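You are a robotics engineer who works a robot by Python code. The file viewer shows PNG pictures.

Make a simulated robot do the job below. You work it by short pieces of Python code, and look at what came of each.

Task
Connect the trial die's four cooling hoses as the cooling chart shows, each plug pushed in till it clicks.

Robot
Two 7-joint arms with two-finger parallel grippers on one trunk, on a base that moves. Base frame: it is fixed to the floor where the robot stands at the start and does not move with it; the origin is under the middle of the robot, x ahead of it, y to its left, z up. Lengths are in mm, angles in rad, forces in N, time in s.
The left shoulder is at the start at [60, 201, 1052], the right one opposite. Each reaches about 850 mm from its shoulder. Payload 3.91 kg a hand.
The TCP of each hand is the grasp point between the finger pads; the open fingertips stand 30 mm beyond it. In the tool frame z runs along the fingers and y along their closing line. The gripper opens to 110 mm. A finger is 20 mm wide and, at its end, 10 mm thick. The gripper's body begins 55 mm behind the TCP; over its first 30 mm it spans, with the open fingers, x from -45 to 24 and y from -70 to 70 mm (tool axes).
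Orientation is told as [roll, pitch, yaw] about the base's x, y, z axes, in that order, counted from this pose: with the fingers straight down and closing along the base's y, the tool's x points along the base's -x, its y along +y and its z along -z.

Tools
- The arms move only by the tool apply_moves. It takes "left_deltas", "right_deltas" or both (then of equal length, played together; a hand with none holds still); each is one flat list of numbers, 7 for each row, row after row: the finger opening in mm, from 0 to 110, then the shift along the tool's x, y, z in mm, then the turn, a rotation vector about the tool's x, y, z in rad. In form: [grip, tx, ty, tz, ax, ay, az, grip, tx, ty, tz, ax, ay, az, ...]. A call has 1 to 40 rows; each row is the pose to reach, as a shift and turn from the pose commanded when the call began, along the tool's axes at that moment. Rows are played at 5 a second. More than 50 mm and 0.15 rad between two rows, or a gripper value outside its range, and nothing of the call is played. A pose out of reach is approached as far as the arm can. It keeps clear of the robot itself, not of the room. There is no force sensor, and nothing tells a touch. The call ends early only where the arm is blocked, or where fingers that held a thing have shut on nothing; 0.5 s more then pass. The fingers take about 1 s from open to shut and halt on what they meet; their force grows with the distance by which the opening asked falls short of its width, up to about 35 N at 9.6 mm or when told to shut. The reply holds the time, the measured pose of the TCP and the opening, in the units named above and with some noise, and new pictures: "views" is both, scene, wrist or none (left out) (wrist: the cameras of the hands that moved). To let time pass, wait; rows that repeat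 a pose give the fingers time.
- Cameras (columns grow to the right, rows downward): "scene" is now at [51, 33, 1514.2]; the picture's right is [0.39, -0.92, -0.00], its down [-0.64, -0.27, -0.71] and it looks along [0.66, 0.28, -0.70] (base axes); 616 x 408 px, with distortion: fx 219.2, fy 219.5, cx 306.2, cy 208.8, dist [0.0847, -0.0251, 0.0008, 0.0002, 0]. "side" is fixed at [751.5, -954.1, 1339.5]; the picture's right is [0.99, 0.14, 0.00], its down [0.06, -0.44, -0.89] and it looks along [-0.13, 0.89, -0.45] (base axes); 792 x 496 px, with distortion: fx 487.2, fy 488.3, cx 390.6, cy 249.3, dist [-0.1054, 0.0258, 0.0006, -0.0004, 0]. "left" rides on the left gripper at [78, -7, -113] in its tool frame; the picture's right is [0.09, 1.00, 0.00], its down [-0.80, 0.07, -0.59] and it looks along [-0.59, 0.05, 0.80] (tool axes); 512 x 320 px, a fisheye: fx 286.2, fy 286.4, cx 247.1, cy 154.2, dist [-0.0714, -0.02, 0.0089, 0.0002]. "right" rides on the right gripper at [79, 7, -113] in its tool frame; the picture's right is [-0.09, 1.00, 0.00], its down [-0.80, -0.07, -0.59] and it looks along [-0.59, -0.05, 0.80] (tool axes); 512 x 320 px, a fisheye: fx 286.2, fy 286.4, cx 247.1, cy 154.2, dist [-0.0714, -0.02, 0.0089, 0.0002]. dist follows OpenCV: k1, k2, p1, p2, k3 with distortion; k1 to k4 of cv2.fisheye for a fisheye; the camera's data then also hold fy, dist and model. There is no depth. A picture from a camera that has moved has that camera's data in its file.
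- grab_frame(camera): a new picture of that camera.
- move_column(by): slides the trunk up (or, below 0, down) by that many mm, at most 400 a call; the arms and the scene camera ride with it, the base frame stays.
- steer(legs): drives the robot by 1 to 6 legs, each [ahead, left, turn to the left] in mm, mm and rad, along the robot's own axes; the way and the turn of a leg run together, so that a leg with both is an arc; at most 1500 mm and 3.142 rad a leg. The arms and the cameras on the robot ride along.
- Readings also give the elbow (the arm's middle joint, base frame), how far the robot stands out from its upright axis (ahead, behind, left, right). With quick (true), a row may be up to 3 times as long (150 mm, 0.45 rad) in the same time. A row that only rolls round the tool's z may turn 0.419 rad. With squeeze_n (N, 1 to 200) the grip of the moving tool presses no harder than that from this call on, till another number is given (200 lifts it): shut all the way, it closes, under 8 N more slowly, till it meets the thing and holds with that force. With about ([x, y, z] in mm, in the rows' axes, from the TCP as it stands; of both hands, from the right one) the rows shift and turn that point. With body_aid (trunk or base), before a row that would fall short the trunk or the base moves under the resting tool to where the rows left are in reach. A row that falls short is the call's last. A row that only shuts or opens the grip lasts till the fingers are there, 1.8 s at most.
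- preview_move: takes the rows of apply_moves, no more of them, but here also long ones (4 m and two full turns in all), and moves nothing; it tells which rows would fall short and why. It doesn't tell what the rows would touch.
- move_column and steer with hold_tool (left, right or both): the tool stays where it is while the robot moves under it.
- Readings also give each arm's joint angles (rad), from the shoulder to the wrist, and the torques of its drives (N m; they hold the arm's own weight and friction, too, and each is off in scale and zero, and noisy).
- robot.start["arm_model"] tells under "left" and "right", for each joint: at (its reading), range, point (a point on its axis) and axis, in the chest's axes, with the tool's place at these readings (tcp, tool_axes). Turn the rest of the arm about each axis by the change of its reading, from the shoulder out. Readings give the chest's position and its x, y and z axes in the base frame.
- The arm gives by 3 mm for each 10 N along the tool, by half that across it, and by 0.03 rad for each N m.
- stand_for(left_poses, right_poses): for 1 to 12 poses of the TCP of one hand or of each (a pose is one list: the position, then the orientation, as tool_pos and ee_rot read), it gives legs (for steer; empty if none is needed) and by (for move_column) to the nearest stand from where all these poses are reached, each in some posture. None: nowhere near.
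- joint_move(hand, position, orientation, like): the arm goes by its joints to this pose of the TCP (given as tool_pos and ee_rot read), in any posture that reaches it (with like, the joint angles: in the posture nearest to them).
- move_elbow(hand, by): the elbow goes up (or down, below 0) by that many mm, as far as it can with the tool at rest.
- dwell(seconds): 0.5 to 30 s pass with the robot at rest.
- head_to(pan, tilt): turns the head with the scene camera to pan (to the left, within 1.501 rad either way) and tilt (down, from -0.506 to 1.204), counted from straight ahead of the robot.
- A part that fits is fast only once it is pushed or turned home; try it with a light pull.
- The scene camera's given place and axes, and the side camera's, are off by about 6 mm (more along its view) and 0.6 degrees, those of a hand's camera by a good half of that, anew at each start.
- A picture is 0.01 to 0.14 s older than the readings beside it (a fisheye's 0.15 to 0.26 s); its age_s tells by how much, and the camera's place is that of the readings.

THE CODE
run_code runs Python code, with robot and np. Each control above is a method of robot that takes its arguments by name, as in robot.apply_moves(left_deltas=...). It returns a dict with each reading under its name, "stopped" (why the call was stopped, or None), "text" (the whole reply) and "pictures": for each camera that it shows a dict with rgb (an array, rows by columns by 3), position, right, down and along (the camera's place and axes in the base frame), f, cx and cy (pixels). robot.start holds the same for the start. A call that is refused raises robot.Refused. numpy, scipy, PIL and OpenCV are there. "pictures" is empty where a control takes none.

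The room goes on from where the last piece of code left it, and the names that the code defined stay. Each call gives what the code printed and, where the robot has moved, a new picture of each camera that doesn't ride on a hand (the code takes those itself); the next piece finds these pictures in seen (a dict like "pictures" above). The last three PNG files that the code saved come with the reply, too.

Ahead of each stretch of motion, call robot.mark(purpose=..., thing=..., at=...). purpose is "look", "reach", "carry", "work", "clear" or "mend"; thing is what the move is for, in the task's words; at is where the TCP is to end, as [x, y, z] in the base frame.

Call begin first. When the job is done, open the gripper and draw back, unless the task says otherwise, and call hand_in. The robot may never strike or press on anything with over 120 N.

Request:
begin()

```text
The code runs in /workdir/runs/start0.
t: 0.0
left_tool_pos: [381.4, 228.6, 1160.3]
left_ee_rot: [0.0, 0.001, -0.001]
left_finger_gap: 110.1
left_joint angles: [-0.218, 0.059, 0.03, 1.616, -0.34, 1.557, 0.269]
left_joint torques: [-2.76, -6.85, 2.55, -4.63, -0.03, -0.01, 0.0]
left_elbow: [79.2, 312.3, 1369.9]
right_tool_pos: [353.5, -450.9, 1082.1]
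right_ee_rot: [0.001, 0.0, -0.001]
right_finger_gap: 110.0
right_joint angles: [0.641, 0.061, 0.171, 1.607, -0.332, 1.323, -0.414]
right_joint torques: [-1.96, -10.2, 2.4, -5.76, -0.02, -0.02, -0.02]
right_elbow: [77.3, -329.3, 1365.7]
trunk travel left (down, up): [-496.0, 94.0]
robot x, y, heading: [-1.9, 3.0, 0.004]
stands out: [428.0, 287.0, 382.0, 521.0]
chest position: [1.9, -0.5, 1051.0]
chest axes: [[1.0, 0.0, -0.0011], [0.0, 1.0, 0.0004], [0.0011, -0.0004, 1.0]]
head pan, tilt: [0.4, 0.773]
at 0 s; pictures: scene, side
```

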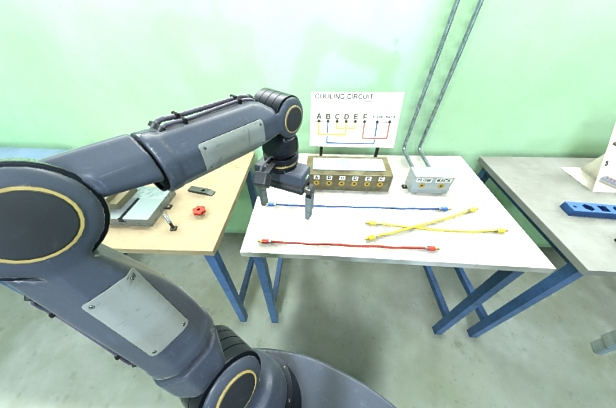

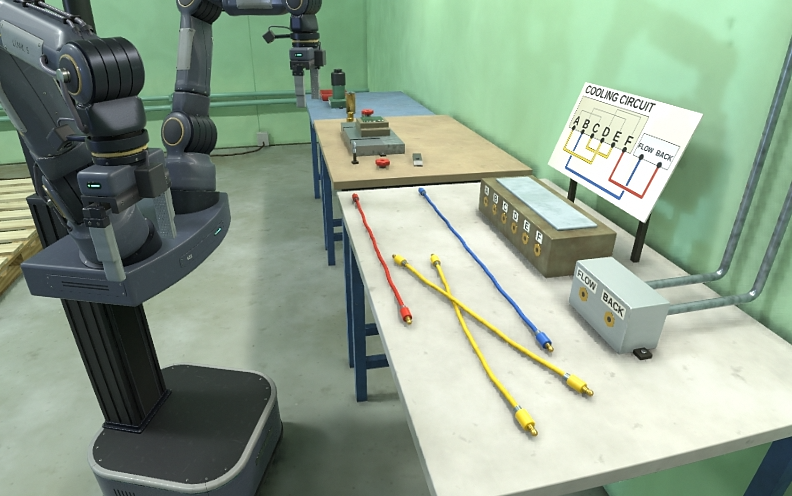

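```python
from PIL import Image
import cv2, json
print(robot.start.keys())
print(robot.start['text'])
print(json.dumps(robot.start['arm_model'],default=str))
def save(p,name,box=None,s=3):
    im=Image.fromarray(p['rgb'])
    if box: im=im.crop(box)
    im=im.resize((int(im.width*s),int(im.height*s)),Image.BICUBIC); im.save(name)
P={c:robot.grab_frame(camera=c) for c in ['scene','side','left','right']}
print(P['scene'].keys())
P={c:P[c]['pictures'][c] for c in P}
for c in P: print(c,{k:v for k,v in P[c].items() if k!='rgb'})
save(P['side'],'a.png',(470,70,720,370),4)
save(P['scene'],'b.png',(240,80,560,280),4)
save(P['left'],'c.png',None,2)
```

```text
dict_keys(['stopped', 'text', 't', 'left_tool_pos', 'left_ee_rot', 'left_finger_gap', 'left_joint angles', 'left_joint torques', 'left_elbow', 'right_tool_pos', 'right_ee_rot', 'right_finger_gap', 'right_joint angles', 'right_joint torques', 'right_elbow', 'trunk travel left (down, up)', 'robot x, y, heading', 'stands out', 'chest position', 'chest axes', 'head pan, tilt', 'pictures', 'arm_model'])
t: 0.0
left_tool_pos: [381.4, 228.6, 1160.3]
left_ee_rot: [0.0, 0.001, -0.001]
left_finger_gap: 110.1
left_joint angles: [-0.218, 0.059, 0.03, 1.616, -0.34, 1.557, 0.269]
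left_joint torques: [-2.76, -6.85, 2.55, -4.63, -0.03, -0.01, 0.0]
left_elbow: [79.2, 312.3, 1369.9]
right_tool_pos: [353.5, -450.9, 1082.1]
right_ee_rot: [0.001, 0.0, -0.001]
right_finger_gap: 110.0
right_joint angles: [0.641, 0.061, 0.171, 1.607, -0.332, 1.323, -0.414]
right_joint torques: [-1.96, -10.2, 2.4, -5.76, -0.02, -0.02, -0.02]
right_elbow: [77.3, -329.3, 1365.7]
trunk travel left (down, up): [-496.0, 94.0]
robot x, y, heading: [-1.9, 3.0, 0.004]
stands out: [428.0, 287.0, 382.0, 521.0]
chest position: [1.9, -0.5, 1051.0]
chest axes: [[1.0, 0.0, -0.0011], [0.0, 1.0, 0.0004], [0.0011, -0.0004, 1.0]]
head pan, tilt: [0.4, 0.773]
{"left": {"at": [-0.21852, 0.05969, 0.03002, 1.61617, -0.34069, 1.55614, 0.26896], "range": [[-2.25147, 2.25147], [-1.46608, 2.05949], [-2.56563, 2.56563], [0.03491, 2.6529], [-2.86234, 2.86234], [-2.00713, 2.00713], [-3.00197, 3.00197]], "point": [[59.0, 146.5, -150.9], [58.8, 201.8, 0.2], [64.6, 235.3, 95.7], [78.1, 313.5, 318.6], [174.4, 287.0, 317.3], [378.9, 230.6, 314.4], [379.0, 230.5, 244.4]], "axis": [[-0.0011, 0.3432, 0.9393], [0.2171, 0.9169, -0.3348], [-0.0572, -0.3305, -0.9421], [0.2462, 0.9098, -0.3341], [-0.964, 0.2658, 0.0135], [0.2658, 0.964, 0.0], [-0.0011, 0.0003, 1.0]], "slides": [false, false, false, false, false, false, false], "tcp": [379.1, 230.5, 109.4], "tool_axes": [[-1.0, 0.0001, -0.0011], [0.0001, 1.0, -0.0003], [0.0011, -0.0003, -1.0]]}, "right": {"at": [0.64123, 0.06126, 0.17157, 1.60815, -0.33144, 1.32244, -0.41312], "range": [[-2.25147, 2.25147], [-1.46608, 2.05949], [-2.56563, 2.56563], [0.03491, 2.6529], [-2.86234, 2.86234], [-2.00713, 2.00713], [-3.00197, 3.00197]], "point": [[59.0, -145.9, -150.8], [58.8, -201.0, 0.4], [63.7, -239.2, 94.2], [75.0, -328.2, 313.1], [163.7, -367.1, 288.7], [352.1, -449.6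, 236.8], [352.2, -449.7, 166.8]], "axis": [[0.0011, 0.3426, -0.9395], [0.5978, 0.7529, 0.2752], [0.048, -0.3763, 0.9253], [0.4525, 0.834, 0.3157], [0.8881, -0.3892, -0.2447], [0.4014, 0.9159, 0.0002], [0.0012, -0.0003, -1.0]], "slides": [false, false, false, false, false, false, false], "tcp": [352.3, -449.7, 31.8], "tool_axes": [[-1.0, 0.0, -0.0012], [0.0, 1.0, -0.0003], [0.0012, -0.0003, -1.0]]}}
dict_keys(['stopped', 'text', 'taken', 'pictures'])
scene {'position': array([  51. ,   33. , 1514.2]), 'right': array([ 3.896e-01, -9.210e-01, -8.000e-04]), 'down': array([-0.6446, -0.272 , -0.7145]), 'along': array([ 0.6578,  0.2788, -0.6997]), 'f': 219.2, 'cx': 306.2, 'cy': 208.8, 'fy': 219.5, 'dist': array([ 0.0847, -0.0251,  0.0008,  0.0002,  0.    ]), 'model': 'radial', 'age_s': 0.021}
side {'position': array([ 751.5, -954.1, 1339.5]), 'right': array([0.9901, 0.1405, 0.    ]), 'down': array([ 0.0627, -0.4422, -0.8947]), 'along': array([-0.1257,  0.8858, -0.4466]), 'f': 487.2, 'cx': 390.6, 'cy': 249.3, 'fy': 488.3, 'dist': array([-0.1054,  0.0258,  0.0006, -0.0004,  0.    ]), 'model': 'radial', 'age_s': 0.038}
left {'position': array([ 303.6,  221.6, 1273.6]), 'right': array([-8.810e-02,  9.961e-01, -1.000e-04]), 'down': array([0.8021, 0.071 , 0.593 ]), 'along': array([ 0.5907,  0.0522, -0.8052]), 'f': 286.2, 'cx': 247.1, 'cy': 154.2, 'fy': 286.4, 'dist': array([-0.0714, -0.02  ,  0.0089,  0.0002]), 'model': 'fisheye', 'age_s': 0.185}
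right {'position': array([ 276. , -444.2, 1193.8]), 'right': array([ 8.780e-02,  9.961e-01, -9.000e-04]), 'down': array([ 0.801 , -0.0701,  0.5944]), 'along': array([ 0.5921, -0.0529, -0.8042]), 'f': 286.2, 'cx': 247.1, 'cy': 154.2, 'fy': 286.4, 'dist': array([-0.0714, -0.02  ,  0.0089,  0.0002]), 'model': 'fisheye', 'age_s': 0.224}
at 0 s; pictures: a.png, b.png, c.png
```

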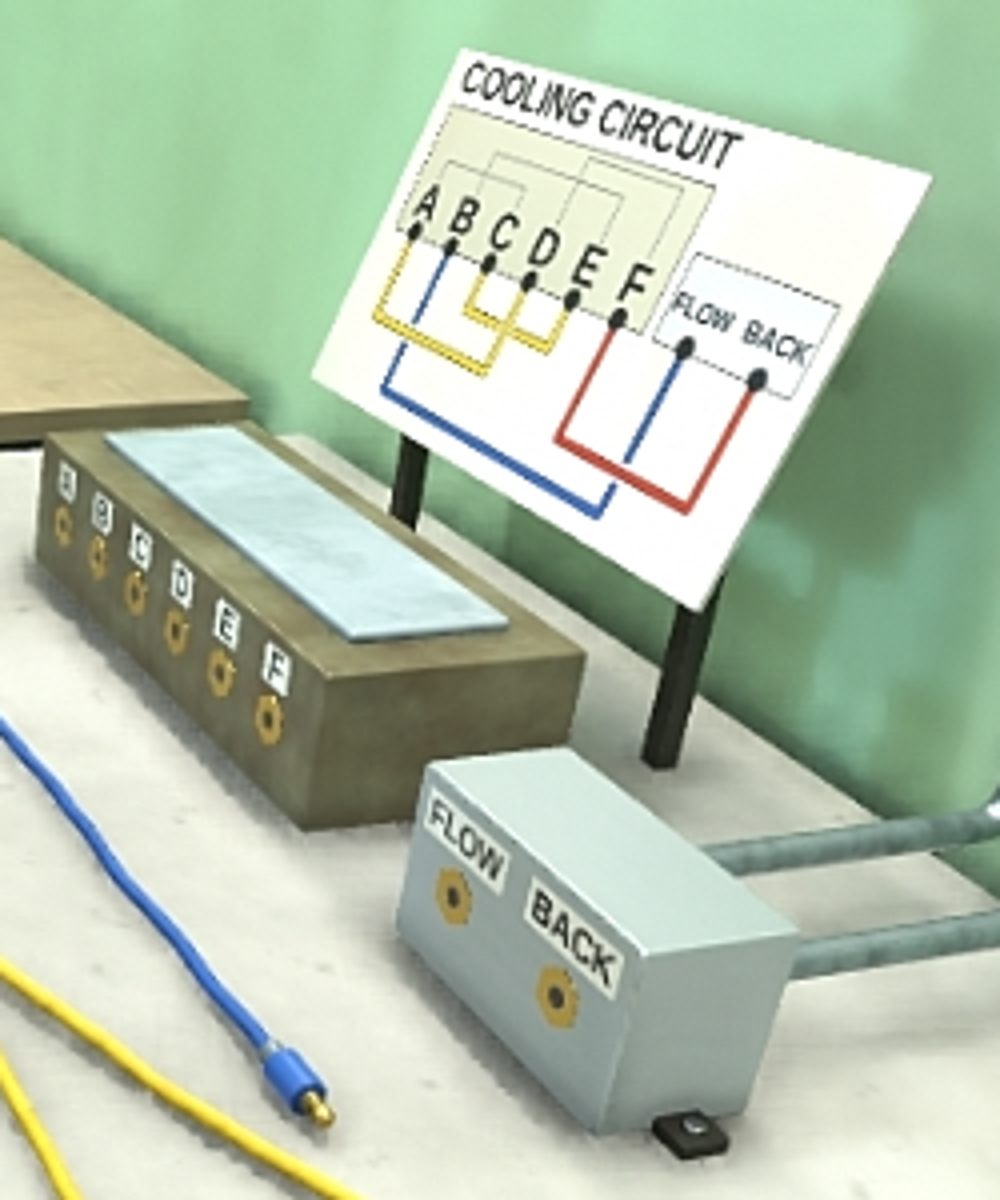

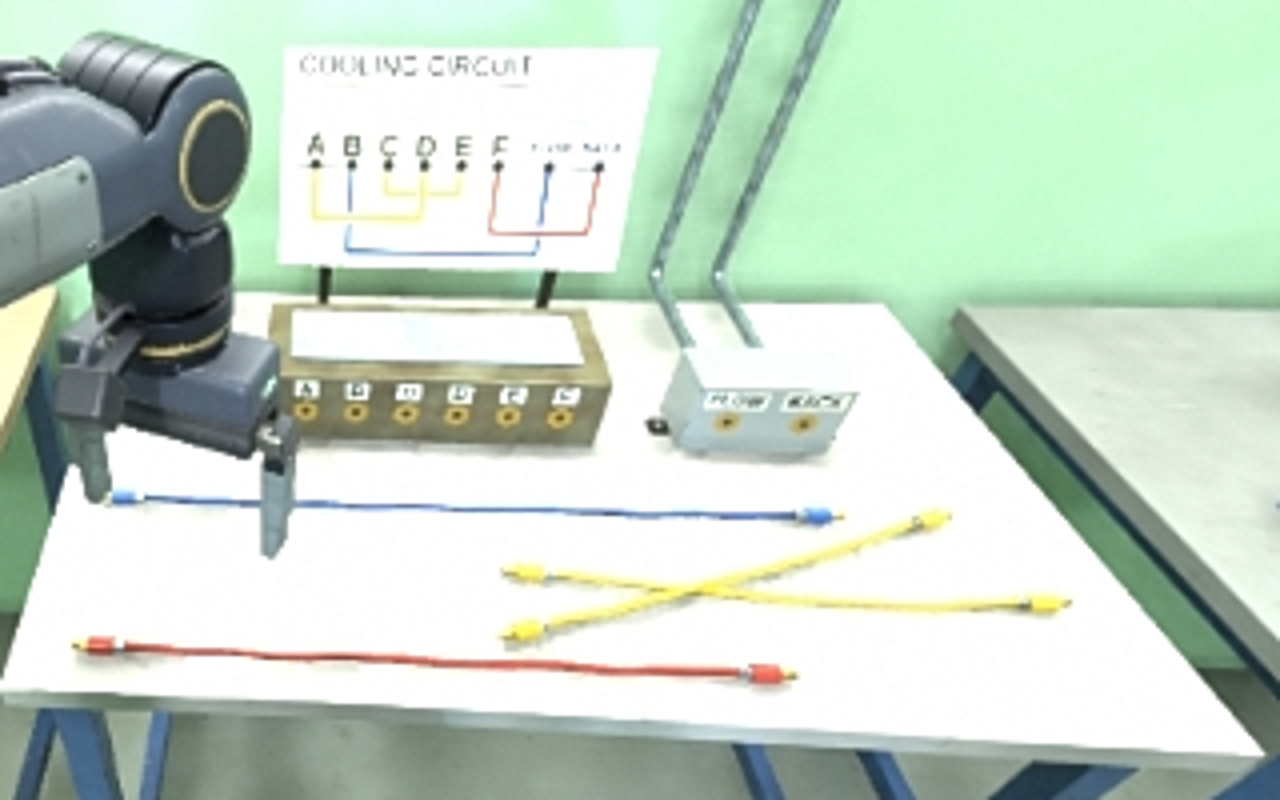

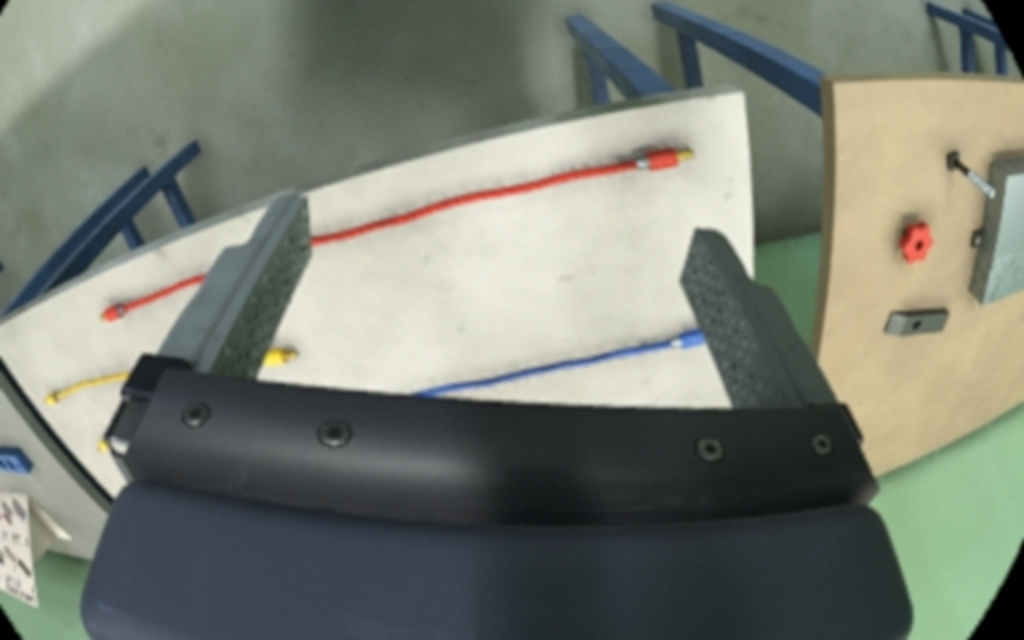

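```python
def grab(c,n=4):
    ps=[robot.grab_frame(camera=c)['pictures'][c] for i in range(n)]
    p=dict(ps[-1]); p['rgb']=np.clip(np.mean([q['rgb'].astype(float) for q in ps],0)+.5,0,255).astype(np.uint8)
    for k in ['position','right','down','along']: p[k]=np.mean([q[k] for q in ps],0)
    return p
def Rc(p): return np.array([p['right'],p['down'],p['along']])
def ray(p,uv):
    K=np.array([[p['f'],0,p['cx']],[0,p['fy'],p['cy']],[0,0,1]])
    u=np.array(uv,float).reshape(-1,1,2)
    if p['model']=='fisheye': n=cv2.fisheye.undistortPoints(u,K,np.array(p['dist']))
    else: n=cv2.undistortPointsIter(u,K,np.array(p['dist']),None,None,(3,100,1e-9))
    n=n.reshape(-1,2); d=np.c_[n,np.ones(len(n))]@Rc(p); d/=np.linalg.norm(d,axis=1)[:,None]
    return d[0] if np.ndim(uv)==1 else d
def proj(p,X):
    K=np.array([[p['f'],0,p['cx']],[0,p['fy'],p['cy']],[0,0,1]])
    Y=((np.array(X,float).reshape(-1,3)-p['position'])@Rc(p).T).reshape(-1,1,3)
    if p['model']=='fisheye': u,_=cv2.fisheye.projectPoints(Y,np.zeros(3),np.zeros(3),K,np.array(p['dist']))
    else: u,_=cv2.projectPoints(Y,np.zeros(3),np.zeros(3),K,np.array(p['dist']))
    u=u.reshape(-1,2); return u[0] if np.ndim(X)==1 else u
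def onz(p,uv,z):
    d=ray(p,uv); return p['position']+d*(z-p['position'][2])/d[2]
def tri(*obs):
    A=np.zeros((3,3));b=np.zeros(3)
    for p,uv in obs:
        d=ray(p,uv);M=np.eye(3)-np.outer(d,d);A+=M;b+=M@p['position']
    X=np.linalg.solve(A,b)
    return X,[round(float(np.linalg.norm(np.cross(X-p['position'],ray(p,uv)))),1) for p,uv in obs]
from PIL import ImageDraw
def zoom(p,name,box=None,s=4,step=10,pts=None,gain=None):
    H,W=p['rgb'].shape[:2]
    if box is None: box=(0,0,W,H)
    box=tuple(int(b) for b in box)
    a=p['rgb']
    if gain: a=(255*(a/255.)**gain).astype(np.uint8)
    im=Image.fromarray(a).crop(box); im=im.resize((im.width*s,im.height*s),Image.BICUBIC)
    d=ImageDraw.Draw(im)
    for x in range((box[0]//step+1)*step,box[2],step):
        X=(x-box[0]+.5)*s; d.line([X,0,X,6],fill=(255,0,255)); d.text((X-8,7),str(x),fill=(255,0,255))
    for y in range((box[1]//step+1)*step,box[3],step):
        Y=(y-box[1]+.5)*s; d.line([0,Y,6,Y],fill=(255,0,255)); d.text((8,Y-5),str(y),fill=(255,0,255))
    if pts is not None:
        for u,v in pts:
            X=(u-box[0]+.5)*s;Y=(v-box[1]+.5)*s; d.ellipse([X-1.5,Y-1.5,X+1.5,Y+1.5],fill=(255,0,255))
    if name: im.save(name)
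    return im
np.set_printoptions(precision=3,suppress=True,linewidth=150)
P0={c:grab(c,6) for c in ['scene','side','left','right']}
zoom(P0['side'],'a.png',(330,170,680,450),4,20)
zoom(P0['scene'],'b.png',(250,145,520,260),6,10,gain=2)
zoom(P0['right'],'c.png',None,3,20)
```

```text
at 0 s; pictures: a.png, b.png, c.png
```

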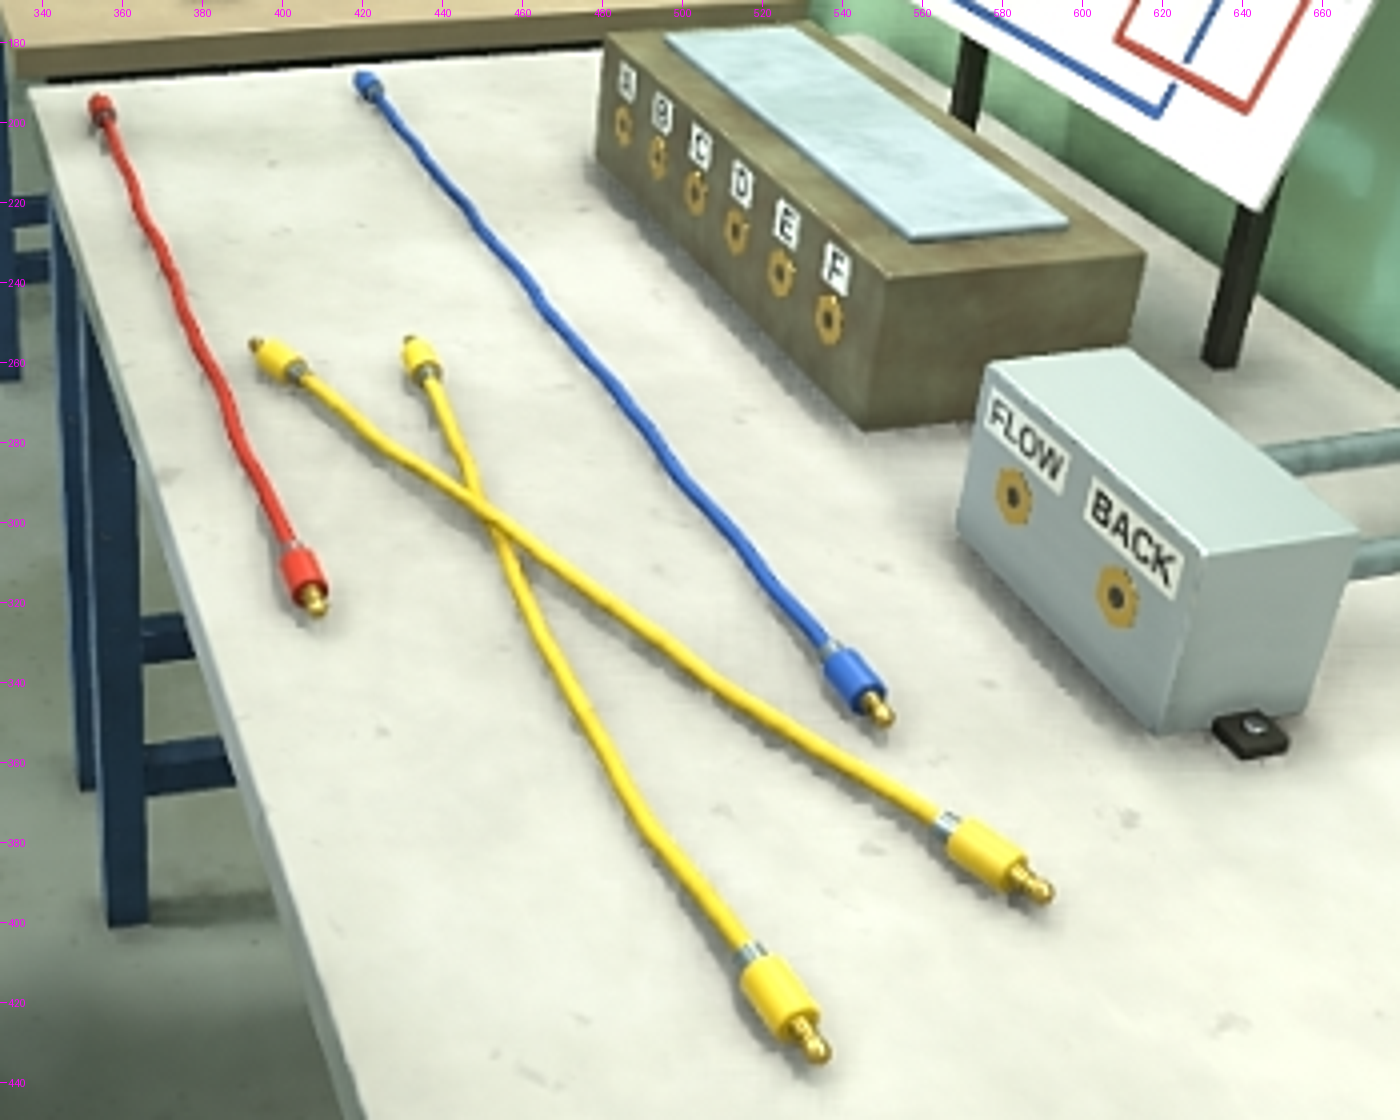

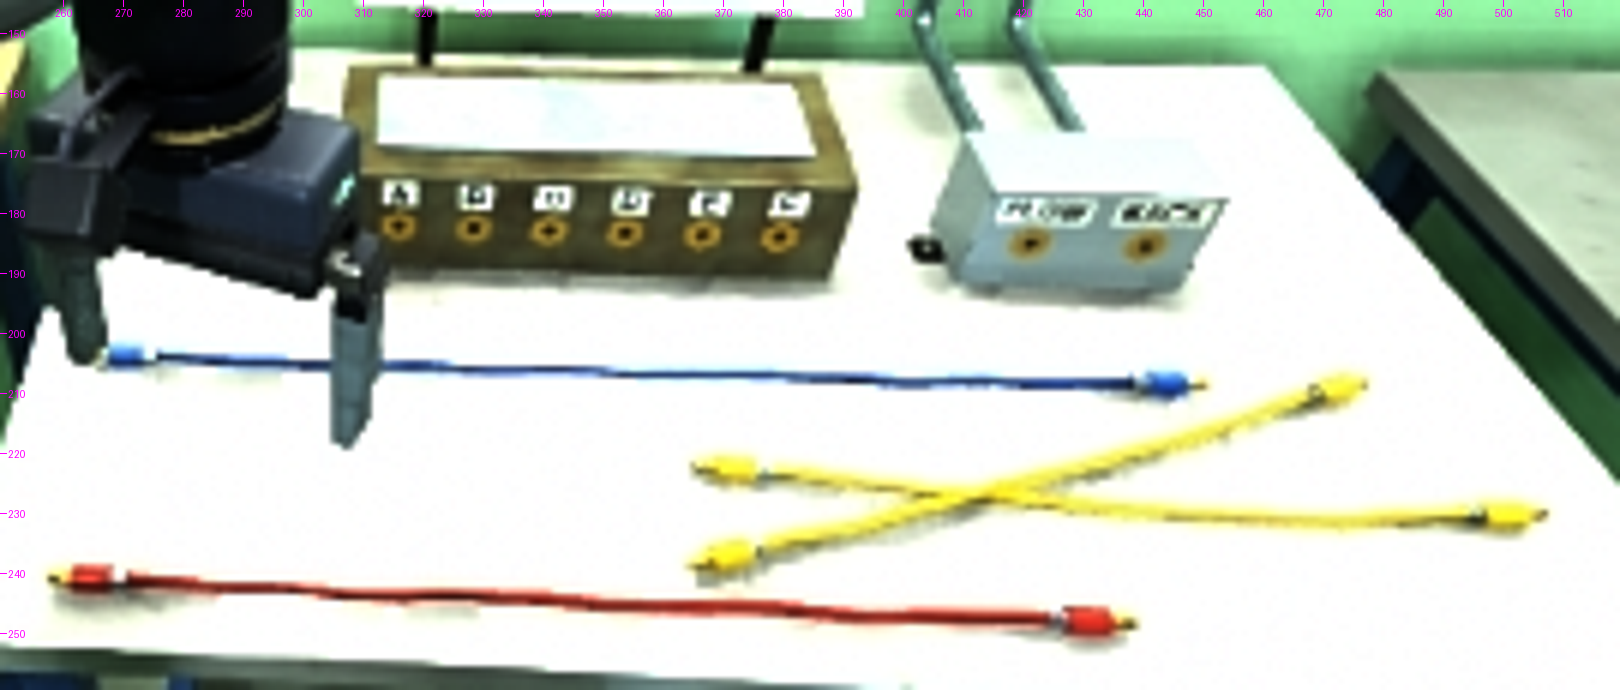

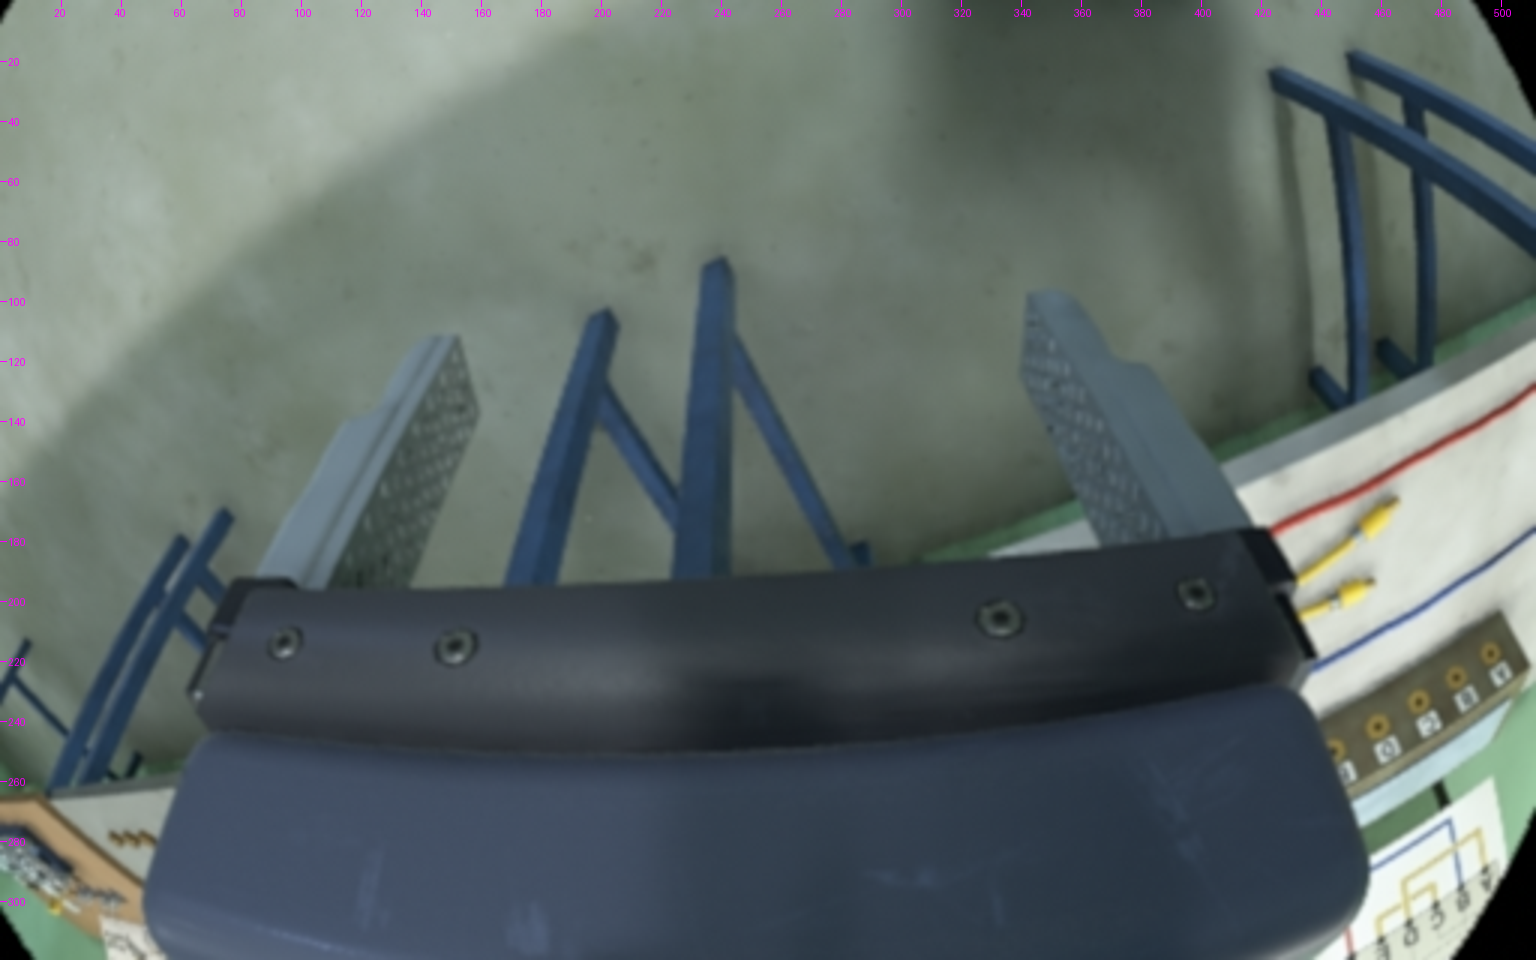

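```python
def Z(box,s): return lambda x,y:(box[0]+x/s-.5,box[1]+y/s-.5)
a=Z((330,170),4); b=Z((250,145),6); c=Z((0,0),3); l=Z((0,0),2)
obs={
'A':dict(side=a(623,126),scene=b(399,226),right=c(1491,653)),
'B':dict(side=a(658,158),scene=b(474,228),right=c(1456,677)),
'C':dict(side=a(695,193),scene=b(549,231),right=c(1418,701)),
'D':dict(side=a(735,231),scene=b(625,233),right=c(1378,726)),
'E':dict(side=a(780,273),scene=b(702,235)),
'F':dict(side=a(828,320),scene=b(779,237)),
'FLOW':dict(side=a(1013,496),scene=b(1030,243)),
'BACK':dict(side=a(1116,597),scene=b(1145,246)),
'redL':dict(side=a(101,108),scene=b(90,578),left=l(664,158)),
'redR':dict(side=a(305,573),scene=b(1090,622),left=l(112,313)),
'bluL':dict(side=a(366,84),scene=b(125,356),left=l(692,339)),
'bluR':dict(side=a(855,680),scene=b(1166,384)),
'y1L':dict(side=a(277,357),scene=b(730,558),right=c(1378,516),left=l(277,357)),
'y1R':dict(side=a(986,855),scene=b(1340,388)),
'y2L':dict(side=a(420,357),scene=b(732,470),right=c(1353,591)),
'y2R':dict(side=a(780,995),scene=b(1510,516)),
'dieTR':dict(side=a(886,279),scene=b(858,187)),
'dieBR':dict(side=a(864,430),scene=b(829,280)),
'dieTRb':dict(side=a(1145,254),scene=b(820,74)),
'manBR':dict(side=a(1158,735),scene=b(1180,294)),
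'manTR':dict(side=a(1203,555),scene=b(1229,199)),
}
X0={}
for k,o in obs.items():
    X,e=tri(*[(P0[c],uv) for c,uv in o.items()]); X0[k]=X
    X2,e2=tri(*[(P0[c],o[c]) for c in ['side','scene']])
    print(k,X.round(1),e,X2.round(1),e2)
```

```text
A [837.8 313.3 866.8] [4.9, 6.5, 5.7] [835.5 314.5 869.8] [4.8, 4.8]
B [859.  257.2 866.3] [5.1, 6.8, 6.5] [856.5 259.  869.5] [4.7, 4.7]
C [879.4 201.3 865.5] [5.2, 6.8, 7.1] [876.8 203.7 868.8] [4.5, 4.5]
D [899.6 145.5 865.8] [5.0, 6.7, 6.4] [897.3 148.  868.6] [4.6, 4.6]
E [918.5  92.2 867.9] [4.6, 4.6] [918.5  92.2 867.9] [4.6, 4.6]
F [939.5  36.9 866.8] [4.9, 4.9] [939.5  36.9 866.8] [4.9, 4.9]
FLOW [1004.9 -138.9  865.9] [5.0, 5.0] [1004.9 -138.9  865.9] [5.0, 5.0]
BACK [1034.1 -217.3  864.7] [5.2, 5.2] [1034.1 -217.3  864.7] [5.2, 5.2]
redL [457.1 377.5 838.2] [3.3, 6.0, 3.0] [458.6 377.7 838.6] [4.6, 4.6]
redR [ 673.9 -202.2  834.4] [2.8, 6.1, 4.4] [ 675.9 -199.6  832.4] [3.9, 3.9]
bluL [646.8 459.1 837.4] [3.0, 5.9, 2.9] [647.8 460.3 838. ] [4.4, 4.4]
bluR [ 922.1 -244.5  829.7] [4.6, 4.6] [ 922.1 -244.5  829.7] [4.6, 4.6]
y1L [651.9  15.8 835.5] [20.0, 10.3, 18.2, 45.5] [636.4   8.4 835.1] [4.0, 4.0]
y1R [ 959.4 -352.3  831.2] [6.1, 6.1] [ 959.4 -352.3  831.2] [6.1, 6.1]
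y2L [716.9  19.5 830.4] [4.1, 5.6, 6.0] [715.2  22.  833.5] [3.4, 3.4]
y2R [ 871.2 -436.9  830.9] [4.2, 4.2] [ 871.2 -436.9  830.9] [4.2, 4.2]
dieTR [958.   -6.7 913.7] [5.0, 5.0] [958.   -6.7 913.7] [5.0, 5.0]
dieBR [958.7  -8.8 823.9] [4.4, 4.4] [958.7  -8.8 823.9] [4.4, 4.4]
dieTRb [1105.1   44.3  915.4] [5.5, 5.5] [1105.1   44.3  915.4] [5.5, 5.5]
manBR [1049.6 -258.5  820.9] [3.0, 3.0] [1049.6 -258.5  820.9] [3.0, 3.0]
manTR [1050. -254.  910.] [3.4, 3.4] [1050. -254.  910.] [3.4, 3.4]
at 0 s; pictures: none, as the robot has not moved
```

```python
from scipy.spatial.transform import Rotation as Rot, Slerp
from scipy.optimize import least_squares
TH=0.358
def T2B(u,v,z): return np.array([u*np.cos(TH)-v*np.sin(TH),u*np.sin(TH)+v*np.cos(TH),z])
def B2T(X): 
    X=np.array(X,float); return np.stack([X[...,0]*np.cos(TH)+X[...,1]*np.sin(TH),-X[...,0]*np.sin(TH)+X[...,1]*np.cos(TH),X[...,2]],-1)
for k in X0: print(k,B2T(X0[k]).round(1))
for uv in [(240.5,252),(555,268),(461,156)]: print('table',B2T(onz(P0['scene'],uv,822)))
for uv in [(260,348),(300,353),(340,370),(370,388),(393,405)]: print('chest',onz(P0['scene'],uv,900),onz(P0['scene'],uv,850))
for uv in [(222,192),(230,215),(228,232),(205,262),(143,304),(140,278),(218,231),(275,385),(280,420)]:
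    d=ray(P0['side'],uv);p=P0['side']['position']
    print(uv,[ (p+d*(y-p[1])/d[1]).round() for y in (-200,0,100,200)])
zoom(P0['side'],'a.png',(0,120,340,496),3,20)
zoom(P0['side'],'b.png',(500,320,610,445),10,10)
zoom(P0['left'],'c.png',None,3,20)
```

```text
A [894.4  -0.1 866.8]
B [894.6 -60.1 866.3]
C [ 894.2 -119.6  865.5]
D [ 893.5 -178.9  865.8]
E [ 892.6 -235.5  867.9]
F [ 892.9 -294.7  866.8]
FLOW [ 892.5 -482.2  865.9]
BACK [ 892.4 -565.9  864.7]
redL [560.4 193.4 838.2]
redR [ 560.3 -425.6  834.4]
bluL [766.7 203.4 837.4]
bluR [ 778.  -552.1  829.7]
y1L [ 616.1 -213.6  835.5]
y1R [ 775.1 -666.1  831.2]
y2L [ 678.3 -232.9  830.4]
y2R [ 662.9 -714.5  830.9]
dieTR [ 894.9 -342.   913.7]
dieBR [ 894.8 -344.2  823.9]
dieTRb [1050.6 -345.7  915.4]
manBR [ 892.5 -609.9  820.9]
manTR [ 894.4 -605.8  910. ]
table [525.874 278.338 822.   ]
table [ 517.172 -804.439  822.   ]
table [1231.865 -820.051  822.   ]
chest [149.354 194.816 900.   ] [157.36  207.989 850.   ]
chest [176.891 102.658 900.   ] [187.14  108.328 850.   ]
chest [183.568   7.465 900.   ] [194.36    5.386 850.   ]
chest [180.041 -59.308 900.   ] [190.546 -66.822 850.   ]
chest [ 172.703 -106.678  900.   ] [ 182.61  -118.049  850.   ]
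(222, 192) [array([ 344., -200., 1051.]), array([236.,   0., 975.]), array([182., 100., 936.]), array([128., 200., 898.])]
(230, 215) [array([ 353., -200., 1008.]), array([247.,   0., 920.]), array([194., 100., 876.]), array([141., 200., 832.])]
(228, 232) [array([ 343., -200.,  974.]), array([235.,   0., 877.]), array([181., 100., 828.]), array([127., 200., 780.])]
(205, 262) [array([ 285., -200.,  907.]), array([162.,   0., 792.]), array([100., 100., 735.]), array([ 38., 200., 678.])]
(143, 304) [array([ 122., -200.,  795.]), array([-45.,   0., 651.]), array([-129.,  100.,  579.]), array([-212.,  200.,  507.])]
(140, 278) [array([ 131., -200.,  859.]), array([-33.,   0., 731.]), array([-115.,  100.,  667.]), array([-197.,  200.,  604.])]
(218, 231) [array([ 324., -200.,  974.]), array([210.,   0., 878.]), array([154., 100., 829.]), array([ 97., 200., 781.])]
(275, 385) [array([ 393., -200.,  615.]), array([298.,   0., 423.]), array([250., 100., 327.]), array([202., 200., 231.])]
(280, 420) [array([ 392., -200.,  511.]), array([296.,   0., 291.]), array([249., 100., 181.]), array([201., 200.,  71.])]
at 0 s; pictures: a.png, b.png, c.png
```

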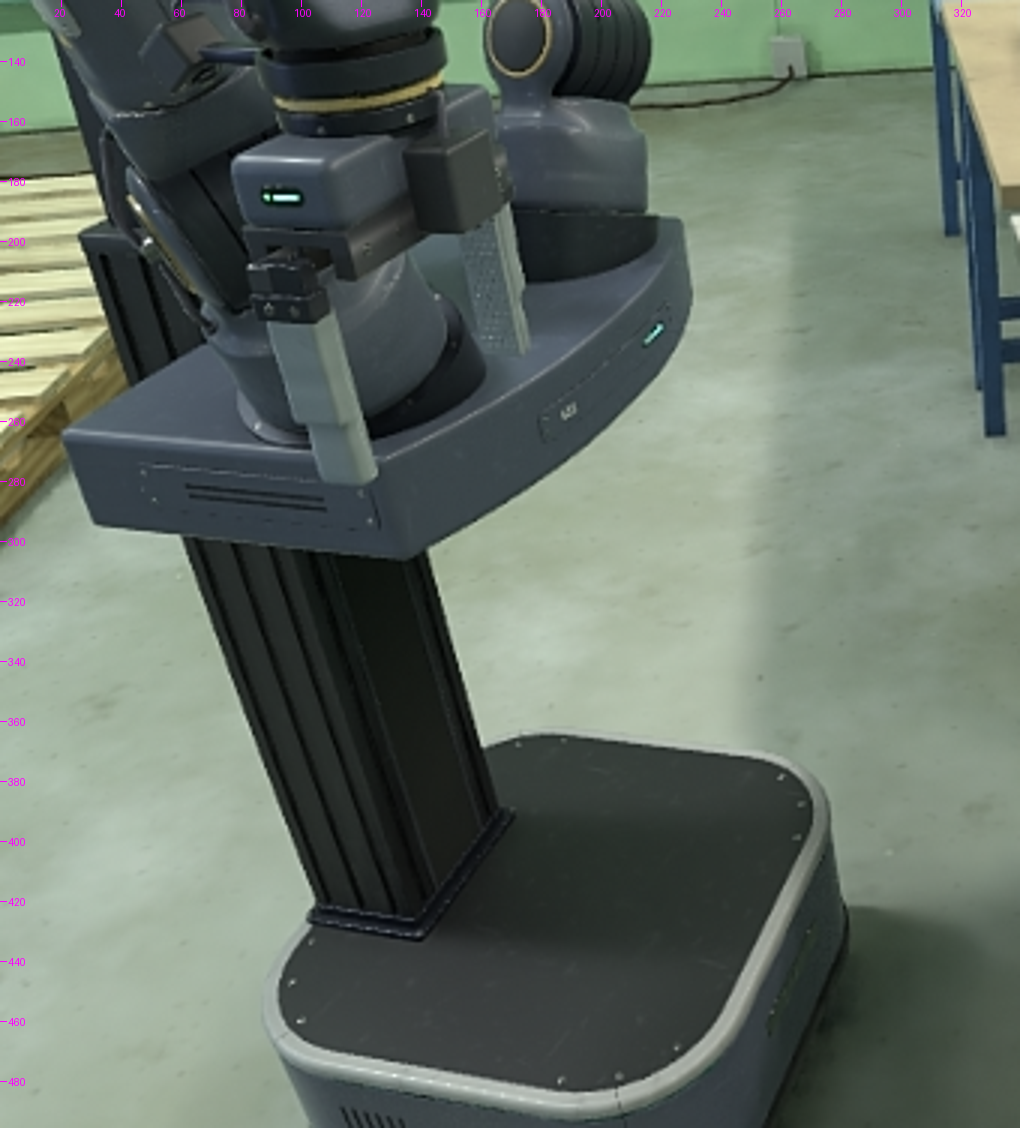

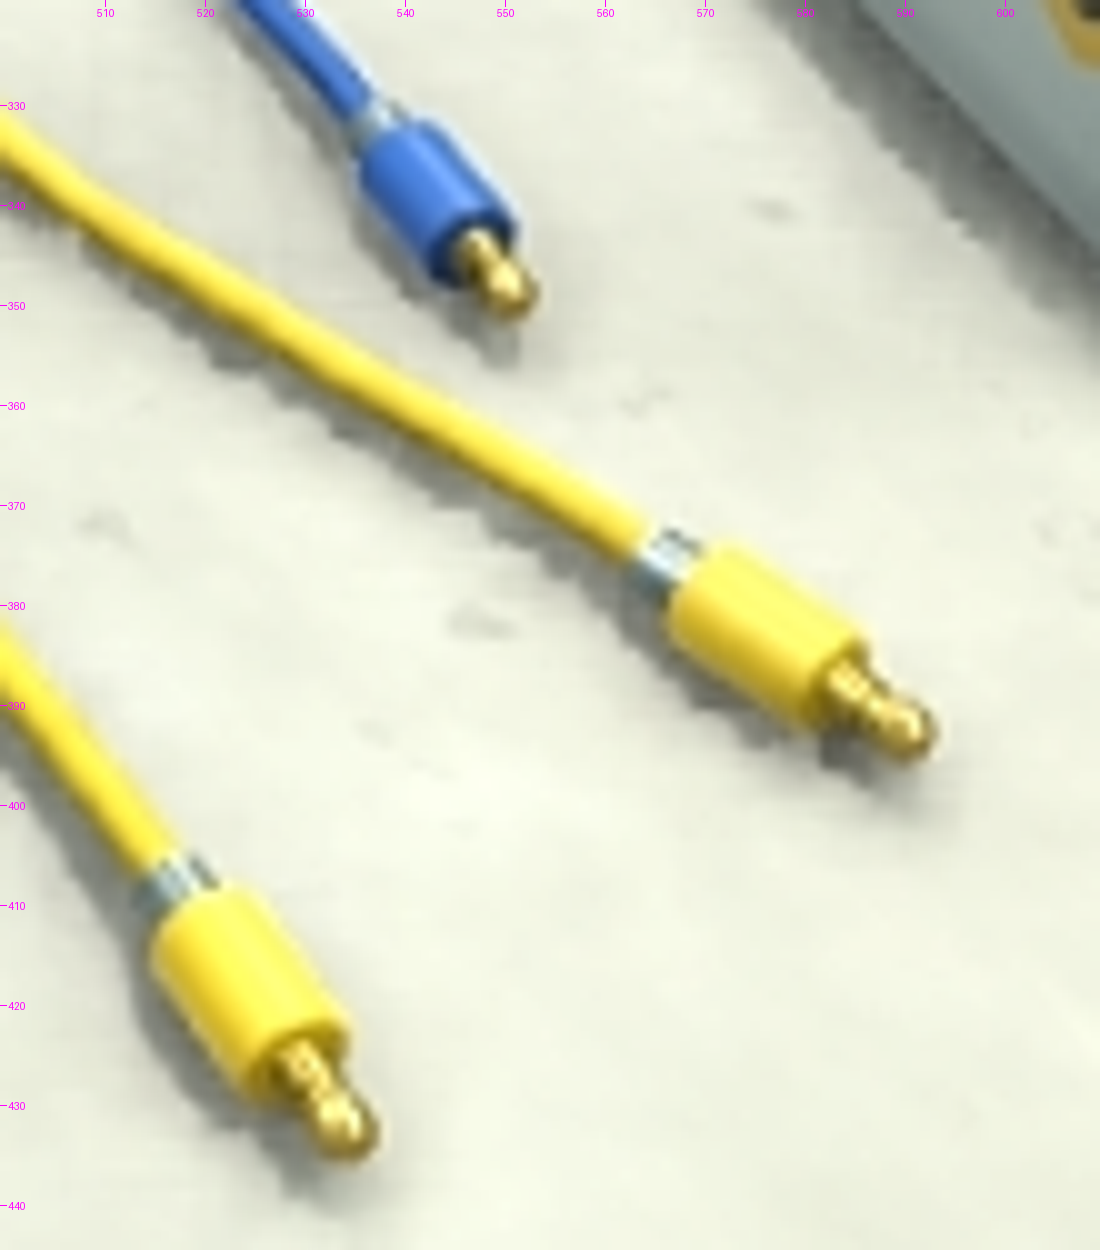

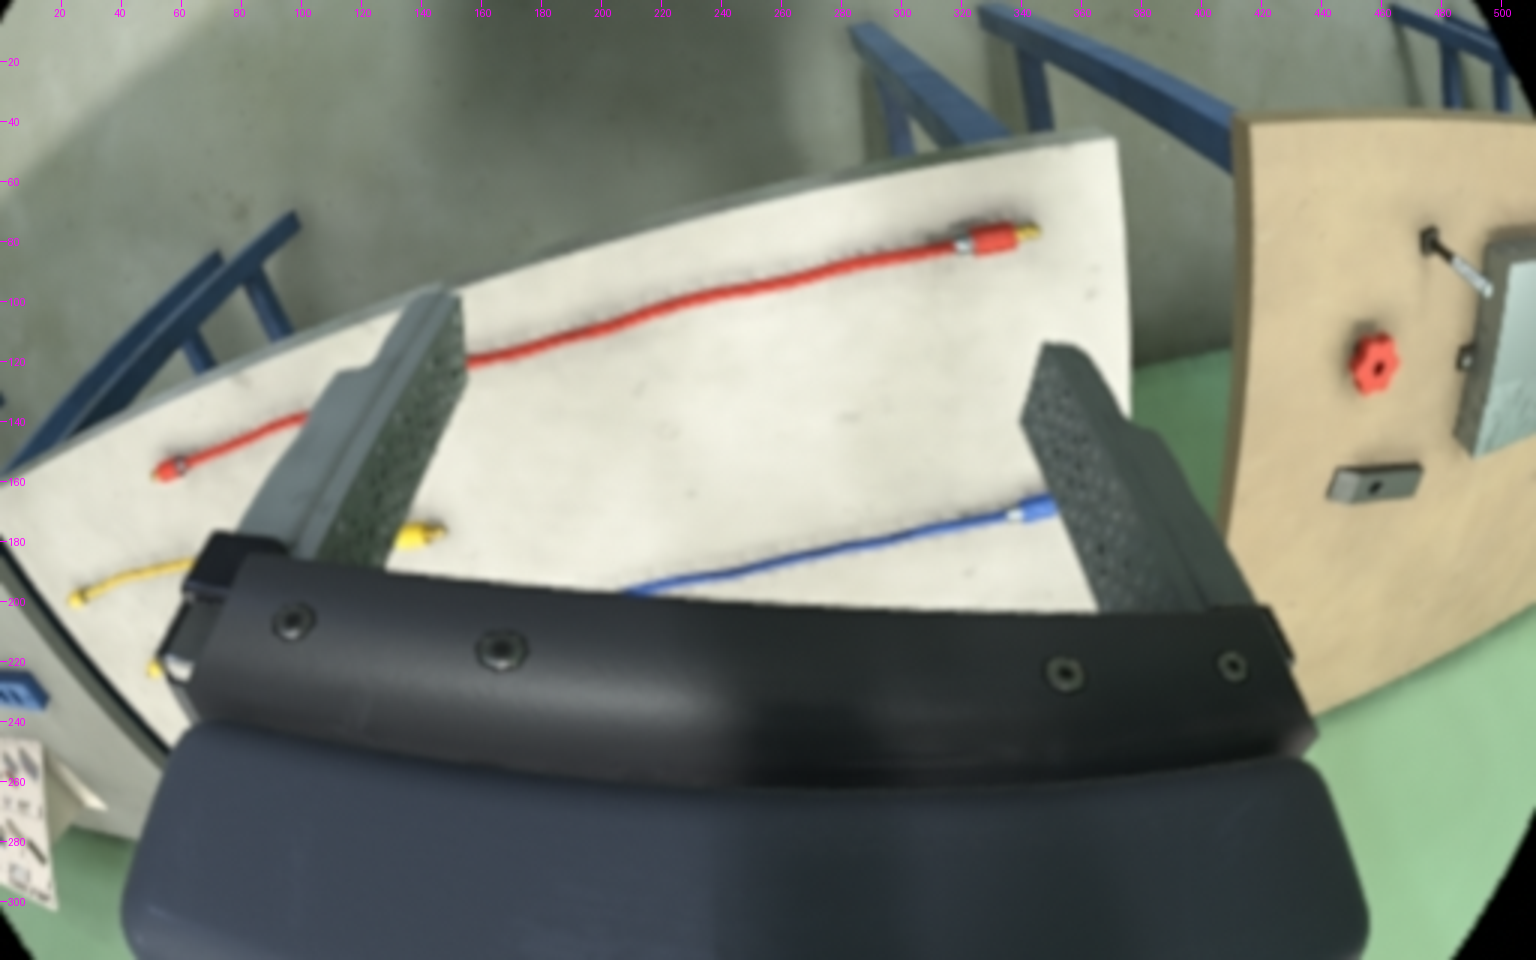

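```python
AM=robot.start['arm_model']
R00=np.diag([-1.,1,-1])
def Rtool(rpy): return Rot.from_euler('xyz',rpy).as_matrix()@R00
def rpy_of(R): return Rot.from_matrix(R@R00).as_euler('xyz')
def fk(h,q,allp=False):
    m=AM[h];R=np.eye(3);t=np.zeros(3);pts=[]
    for i in range(7):
        p=np.array(m['point'][i]);ax=np.array(m['axis'][i]); pts.append(R@p+t)
        Ri=Rot.from_rotvec(ax/np.linalg.norm(ax)*(q[i]-m['at'][i])).as_matrix()
        t=R@(p-Ri@p)+t;R=R@Ri
    out=(R@np.array(m['tcp'])+t,R@np.array(m['tool_axes']).T)
    return out+(pts,) if allp else out
def ik(h,p,R,q0):
    rg=np.array(AM[h]['range'])
    def f(q):
        pp,RR=fk(h,q); return np.r_[pp-p,200*Rot.from_matrix(RR@R.T).as_rotvec(),0.5*(q-q0)]
    r=least_squares(f,np.clip(q0,rg[:,0]+.03,rg[:,1]-.03),bounds=(rg[:,0]+.02,rg[:,1]-.02)); return r.x,np.linalg.norm(r.fun[:6])
TILT=0.26
def test(su,sv,sz,h,lst):
    q=np.array(AM[h]['at'])
    for n,u,v,z,yaw in lst:
        q,e=ik(h,np.array([u-su,v-sv,z-sz]),Rtool([0,-TILT,yaw]),q)
        print(h,n,q.round(2),round(e,1),fk(h,q,True)[2][3].round())
Ls=[('bL',767,204,855,1.57),('B',875,-58,890,0),('y1L',600,-215,855,1.95),('A',875,2,890,0),('y2L',678,-231,855,1.45),('C',875,-117,890,0),('rL',560,193,855,1.57),('F',875,-294,890,0)]
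Rs=[('bR',778,-552,855,-1.57),('FL',875,-482,890,0),('y1R',775,-666,855,-1.2),('D',875,-177,890,0),('y2R',663,-714,855,-1.5),('E',875,-235,890,0),('rR',560,-425,855,-1.57),('BK',875,-566,890,0)]
test(280,-230,1051,'left',Ls);test(280,-230,1051,'right',Rs)
ps=lambda L:[list(T2B(u,v,z))+[0,-TILT,yaw+TH] for n,u,v,z,yaw in L]
r=robot.stand_for(left_poses=ps(Ls),right_poses=ps(Rs));print(r['text'])
print(T2B(280,-230,0))
```

```text
left bL [-0.02  0.78 -0.6   1.55 -0.25  0.67  1.36] 0.0 [296. 280. 227.]
left B [-0.14  0.83 -0.09  1.45 -0.49  0.68  0.4 ] 0.0 [306. 248. 226.]
left y1L [-1.19  1.02 -0.65  1.95  0.22  0.79  2.44] 0.0 [167.  12. 258.]
left A [-0.09  0.8  -0.19  1.45 -0.33  0.65  0.16] 0.0 [299. 263. 230.]
left y2L [-1.12  1.11 -0.69  1.74  0.16  0.8   1.96] 0.0 [190.  -3. 235.]
left C [-0.38  0.91 -0.3   1.42 -0.25  0.66  0.36] 0.0 [306. 180. 230.]
left rL [-0.29  0.57 -1.1   2.26  0.1   0.21  0.84] 0.0 [232. 251. 286.]
left F [-0.75  1.21 -0.51  1.11  0.06  0.83  0.48] 0.0 [290.  42. 188.]
right bR [-0.3   0.85 -0.66  1.64 -0.2   0.68  1.57] 0.0 [ 301. -207.  236.]
right FL [ 0.01  0.78 -0.09  1.45 -0.41  0.67  0.18] 0.0 [ 296. -286.  226.]
right y1R [ 0.    0.76 -0.59  1.59 -0.21  0.57  0.95] 0.0 [ 290. -286.  232.]
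right D [-0.59  1.13 -0.22  1.14 -0.31  0.83  0.66] 0.0 [313. -89. 193.]
right y2R [-0.    0.64 -0.81  1.84 -0.08  0.44  0.96] 0.0 [ 261. -293.  255.]
right E [-0.56  1.05 -0.31  1.27 -0.22  0.74  0.53] 0.0 [ 307. -111.  212.]
right rR [-1.12  0.89 -1.02  2.43  0.41  0.35  1.43] 0.0 [174. -52. 281.]
right BK [-0.07  0.81 -0.5   1.37  0.14  0.68 -0.37] 0.0 [ 303. -265.  225.]
legs: [[450.0, 75.0, 0.0]]
by: -200.0
[ 342.84  -117.305    0.   ]
at 0 s; pictures: scene, side
```

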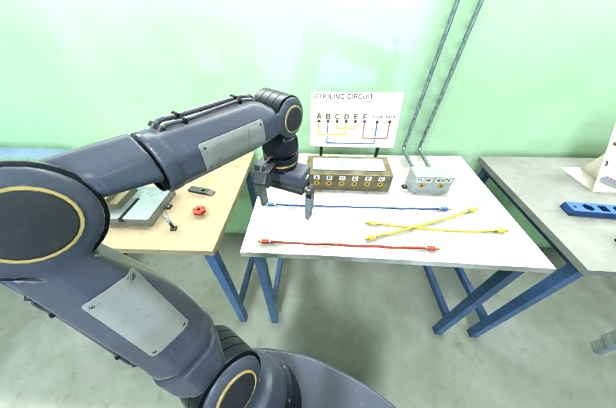

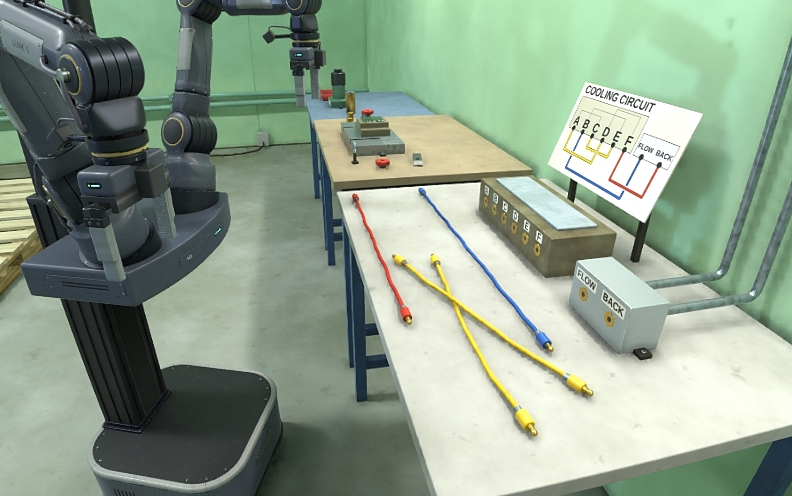

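```python
x,y,hd=robot.start['robot x, y, heading']
tgt=T2B(275,-230,0)[:2]; th=TH-hd
d=Rot.from_euler('z',-hd).as_matrix()[:2,:2]@(tgt-[x,y])
V=np.array([[np.sin(th),-(1-np.cos(th))],[1-np.cos(th),np.sin(th)]])/th
leg=np.linalg.solve(V,d);print(leg,th)
robot.mark(purpose='reach',thing='blue cooling hose',at=[float(v) for v in T2B(275+381,-230+229,1160)])
r=robot.steer(legs=[[float(leg[0]),float(leg[1]),float(th)]]);print(r['text'])
P1a=grab('scene',4)
robot.mark(purpose='look',thing='cooling hoses and trial die',at=[float(v) for v in r['left_tool_pos']])
r=robot.head_to(pan=0.0,tilt=0.95);print(r['text']);S=r
P1={c:grab(c,6) for c in ['scene','side','left','right']}
zoom(P1['scene'],'a.png',None,3,20,gain=1.6)
zoom(P1['left'],'b.png',None,2,20)
zoom(P1['right'],'c.png',None,2,20)
```

```text
[ 314.168 -182.228] 0.354
t: 2.7
left_tool_pos: [621.0, 224.7, 1160.4]
left_ee_rot: [0.002, 0.003, 0.362]
left_finger_gap: 110.1
left_joint angles: [-0.218, 0.061, 0.03, 1.616, -0.34, 1.557, 0.269]
left_joint torques: [-2.81, -7.64, 2.49, -4.47, -0.07, 0.03, 0.02]
left_elbow: [306.7, 197.9, 1370.6]
right_tool_pos: [834.8, -419.4, 1083.1]
right_ee_rot: [0.001, 0.003, 0.361]
right_finger_gap: 110.0
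right_joint angles: [0.641, 0.063, 0.171, 1.607, -0.332, 1.325, -0.412]
right_joint torques: [-2.05, -10.69, 2.25, -5.55, 0.07, 0.04, -0.08]
right_elbow: [529.6, -405.2, 1366.1]
trunk travel left (down, up): [-496.0, 94.0]
robot x, y, heading: [341.0, -126.6, 0.359]
stands out: [429.0, 287.0, 382.0, 521.0]
chest position: [345.3, -126.0, 1052.7]
chest axes: [[0.9357, 0.3528, -0.0014], [-0.3528, 0.9357, 0.0005], [0.0015, 0.0001, 1.0]]
head pan, tilt: [0.4, 0.773]
t: 4.0
left_tool_pos: [619.7, 224.9, 1160.1]
left_ee_rot: [0.0, 0.001, 0.36]
left_finger_gap: 110.1
left_joint angles: [-0.218, 0.061, 0.03, 1.616, -0.34, 1.557, 0.269]
left_joint torques: [-2.74, -6.91, 2.5, -4.71, -0.04, -0.03, 0.0]
left_elbow: [307.4, 196.8, 1372.3]
right_tool_pos: [834.4, -419.3, 1083.3]
right_ee_rot: [-0.001, 0.001, 0.361]
right_finger_gap: 110.0
right_joint angles: [0.641, 0.063, 0.173, 1.607, -0.332, 1.325, -0.412]
right_joint torques: [-2.11, -10.28, 2.0, -5.88, -0.02, 0.0, -0.01]
right_elbow: [531.5, -403.6, 1366.4]
trunk travel left (down, up): [-496.0, 94.0]
robot x, y, heading: [340.9, -126.6, 0.359]
stands out: [428.0, 287.0, 382.0, 520.0]
chest position: [344.9, -126.0, 1052.7]
chest axes: [[0.9357, 0.3527, -0.0011], [-0.3527, 0.9357, 0.0004], [0.0012, 0.0001, 1.0]]
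head pan, tilt: [-0.002, 0.949]
at 4 s; pictures: scene, side, a.png, b.png, c.png
```

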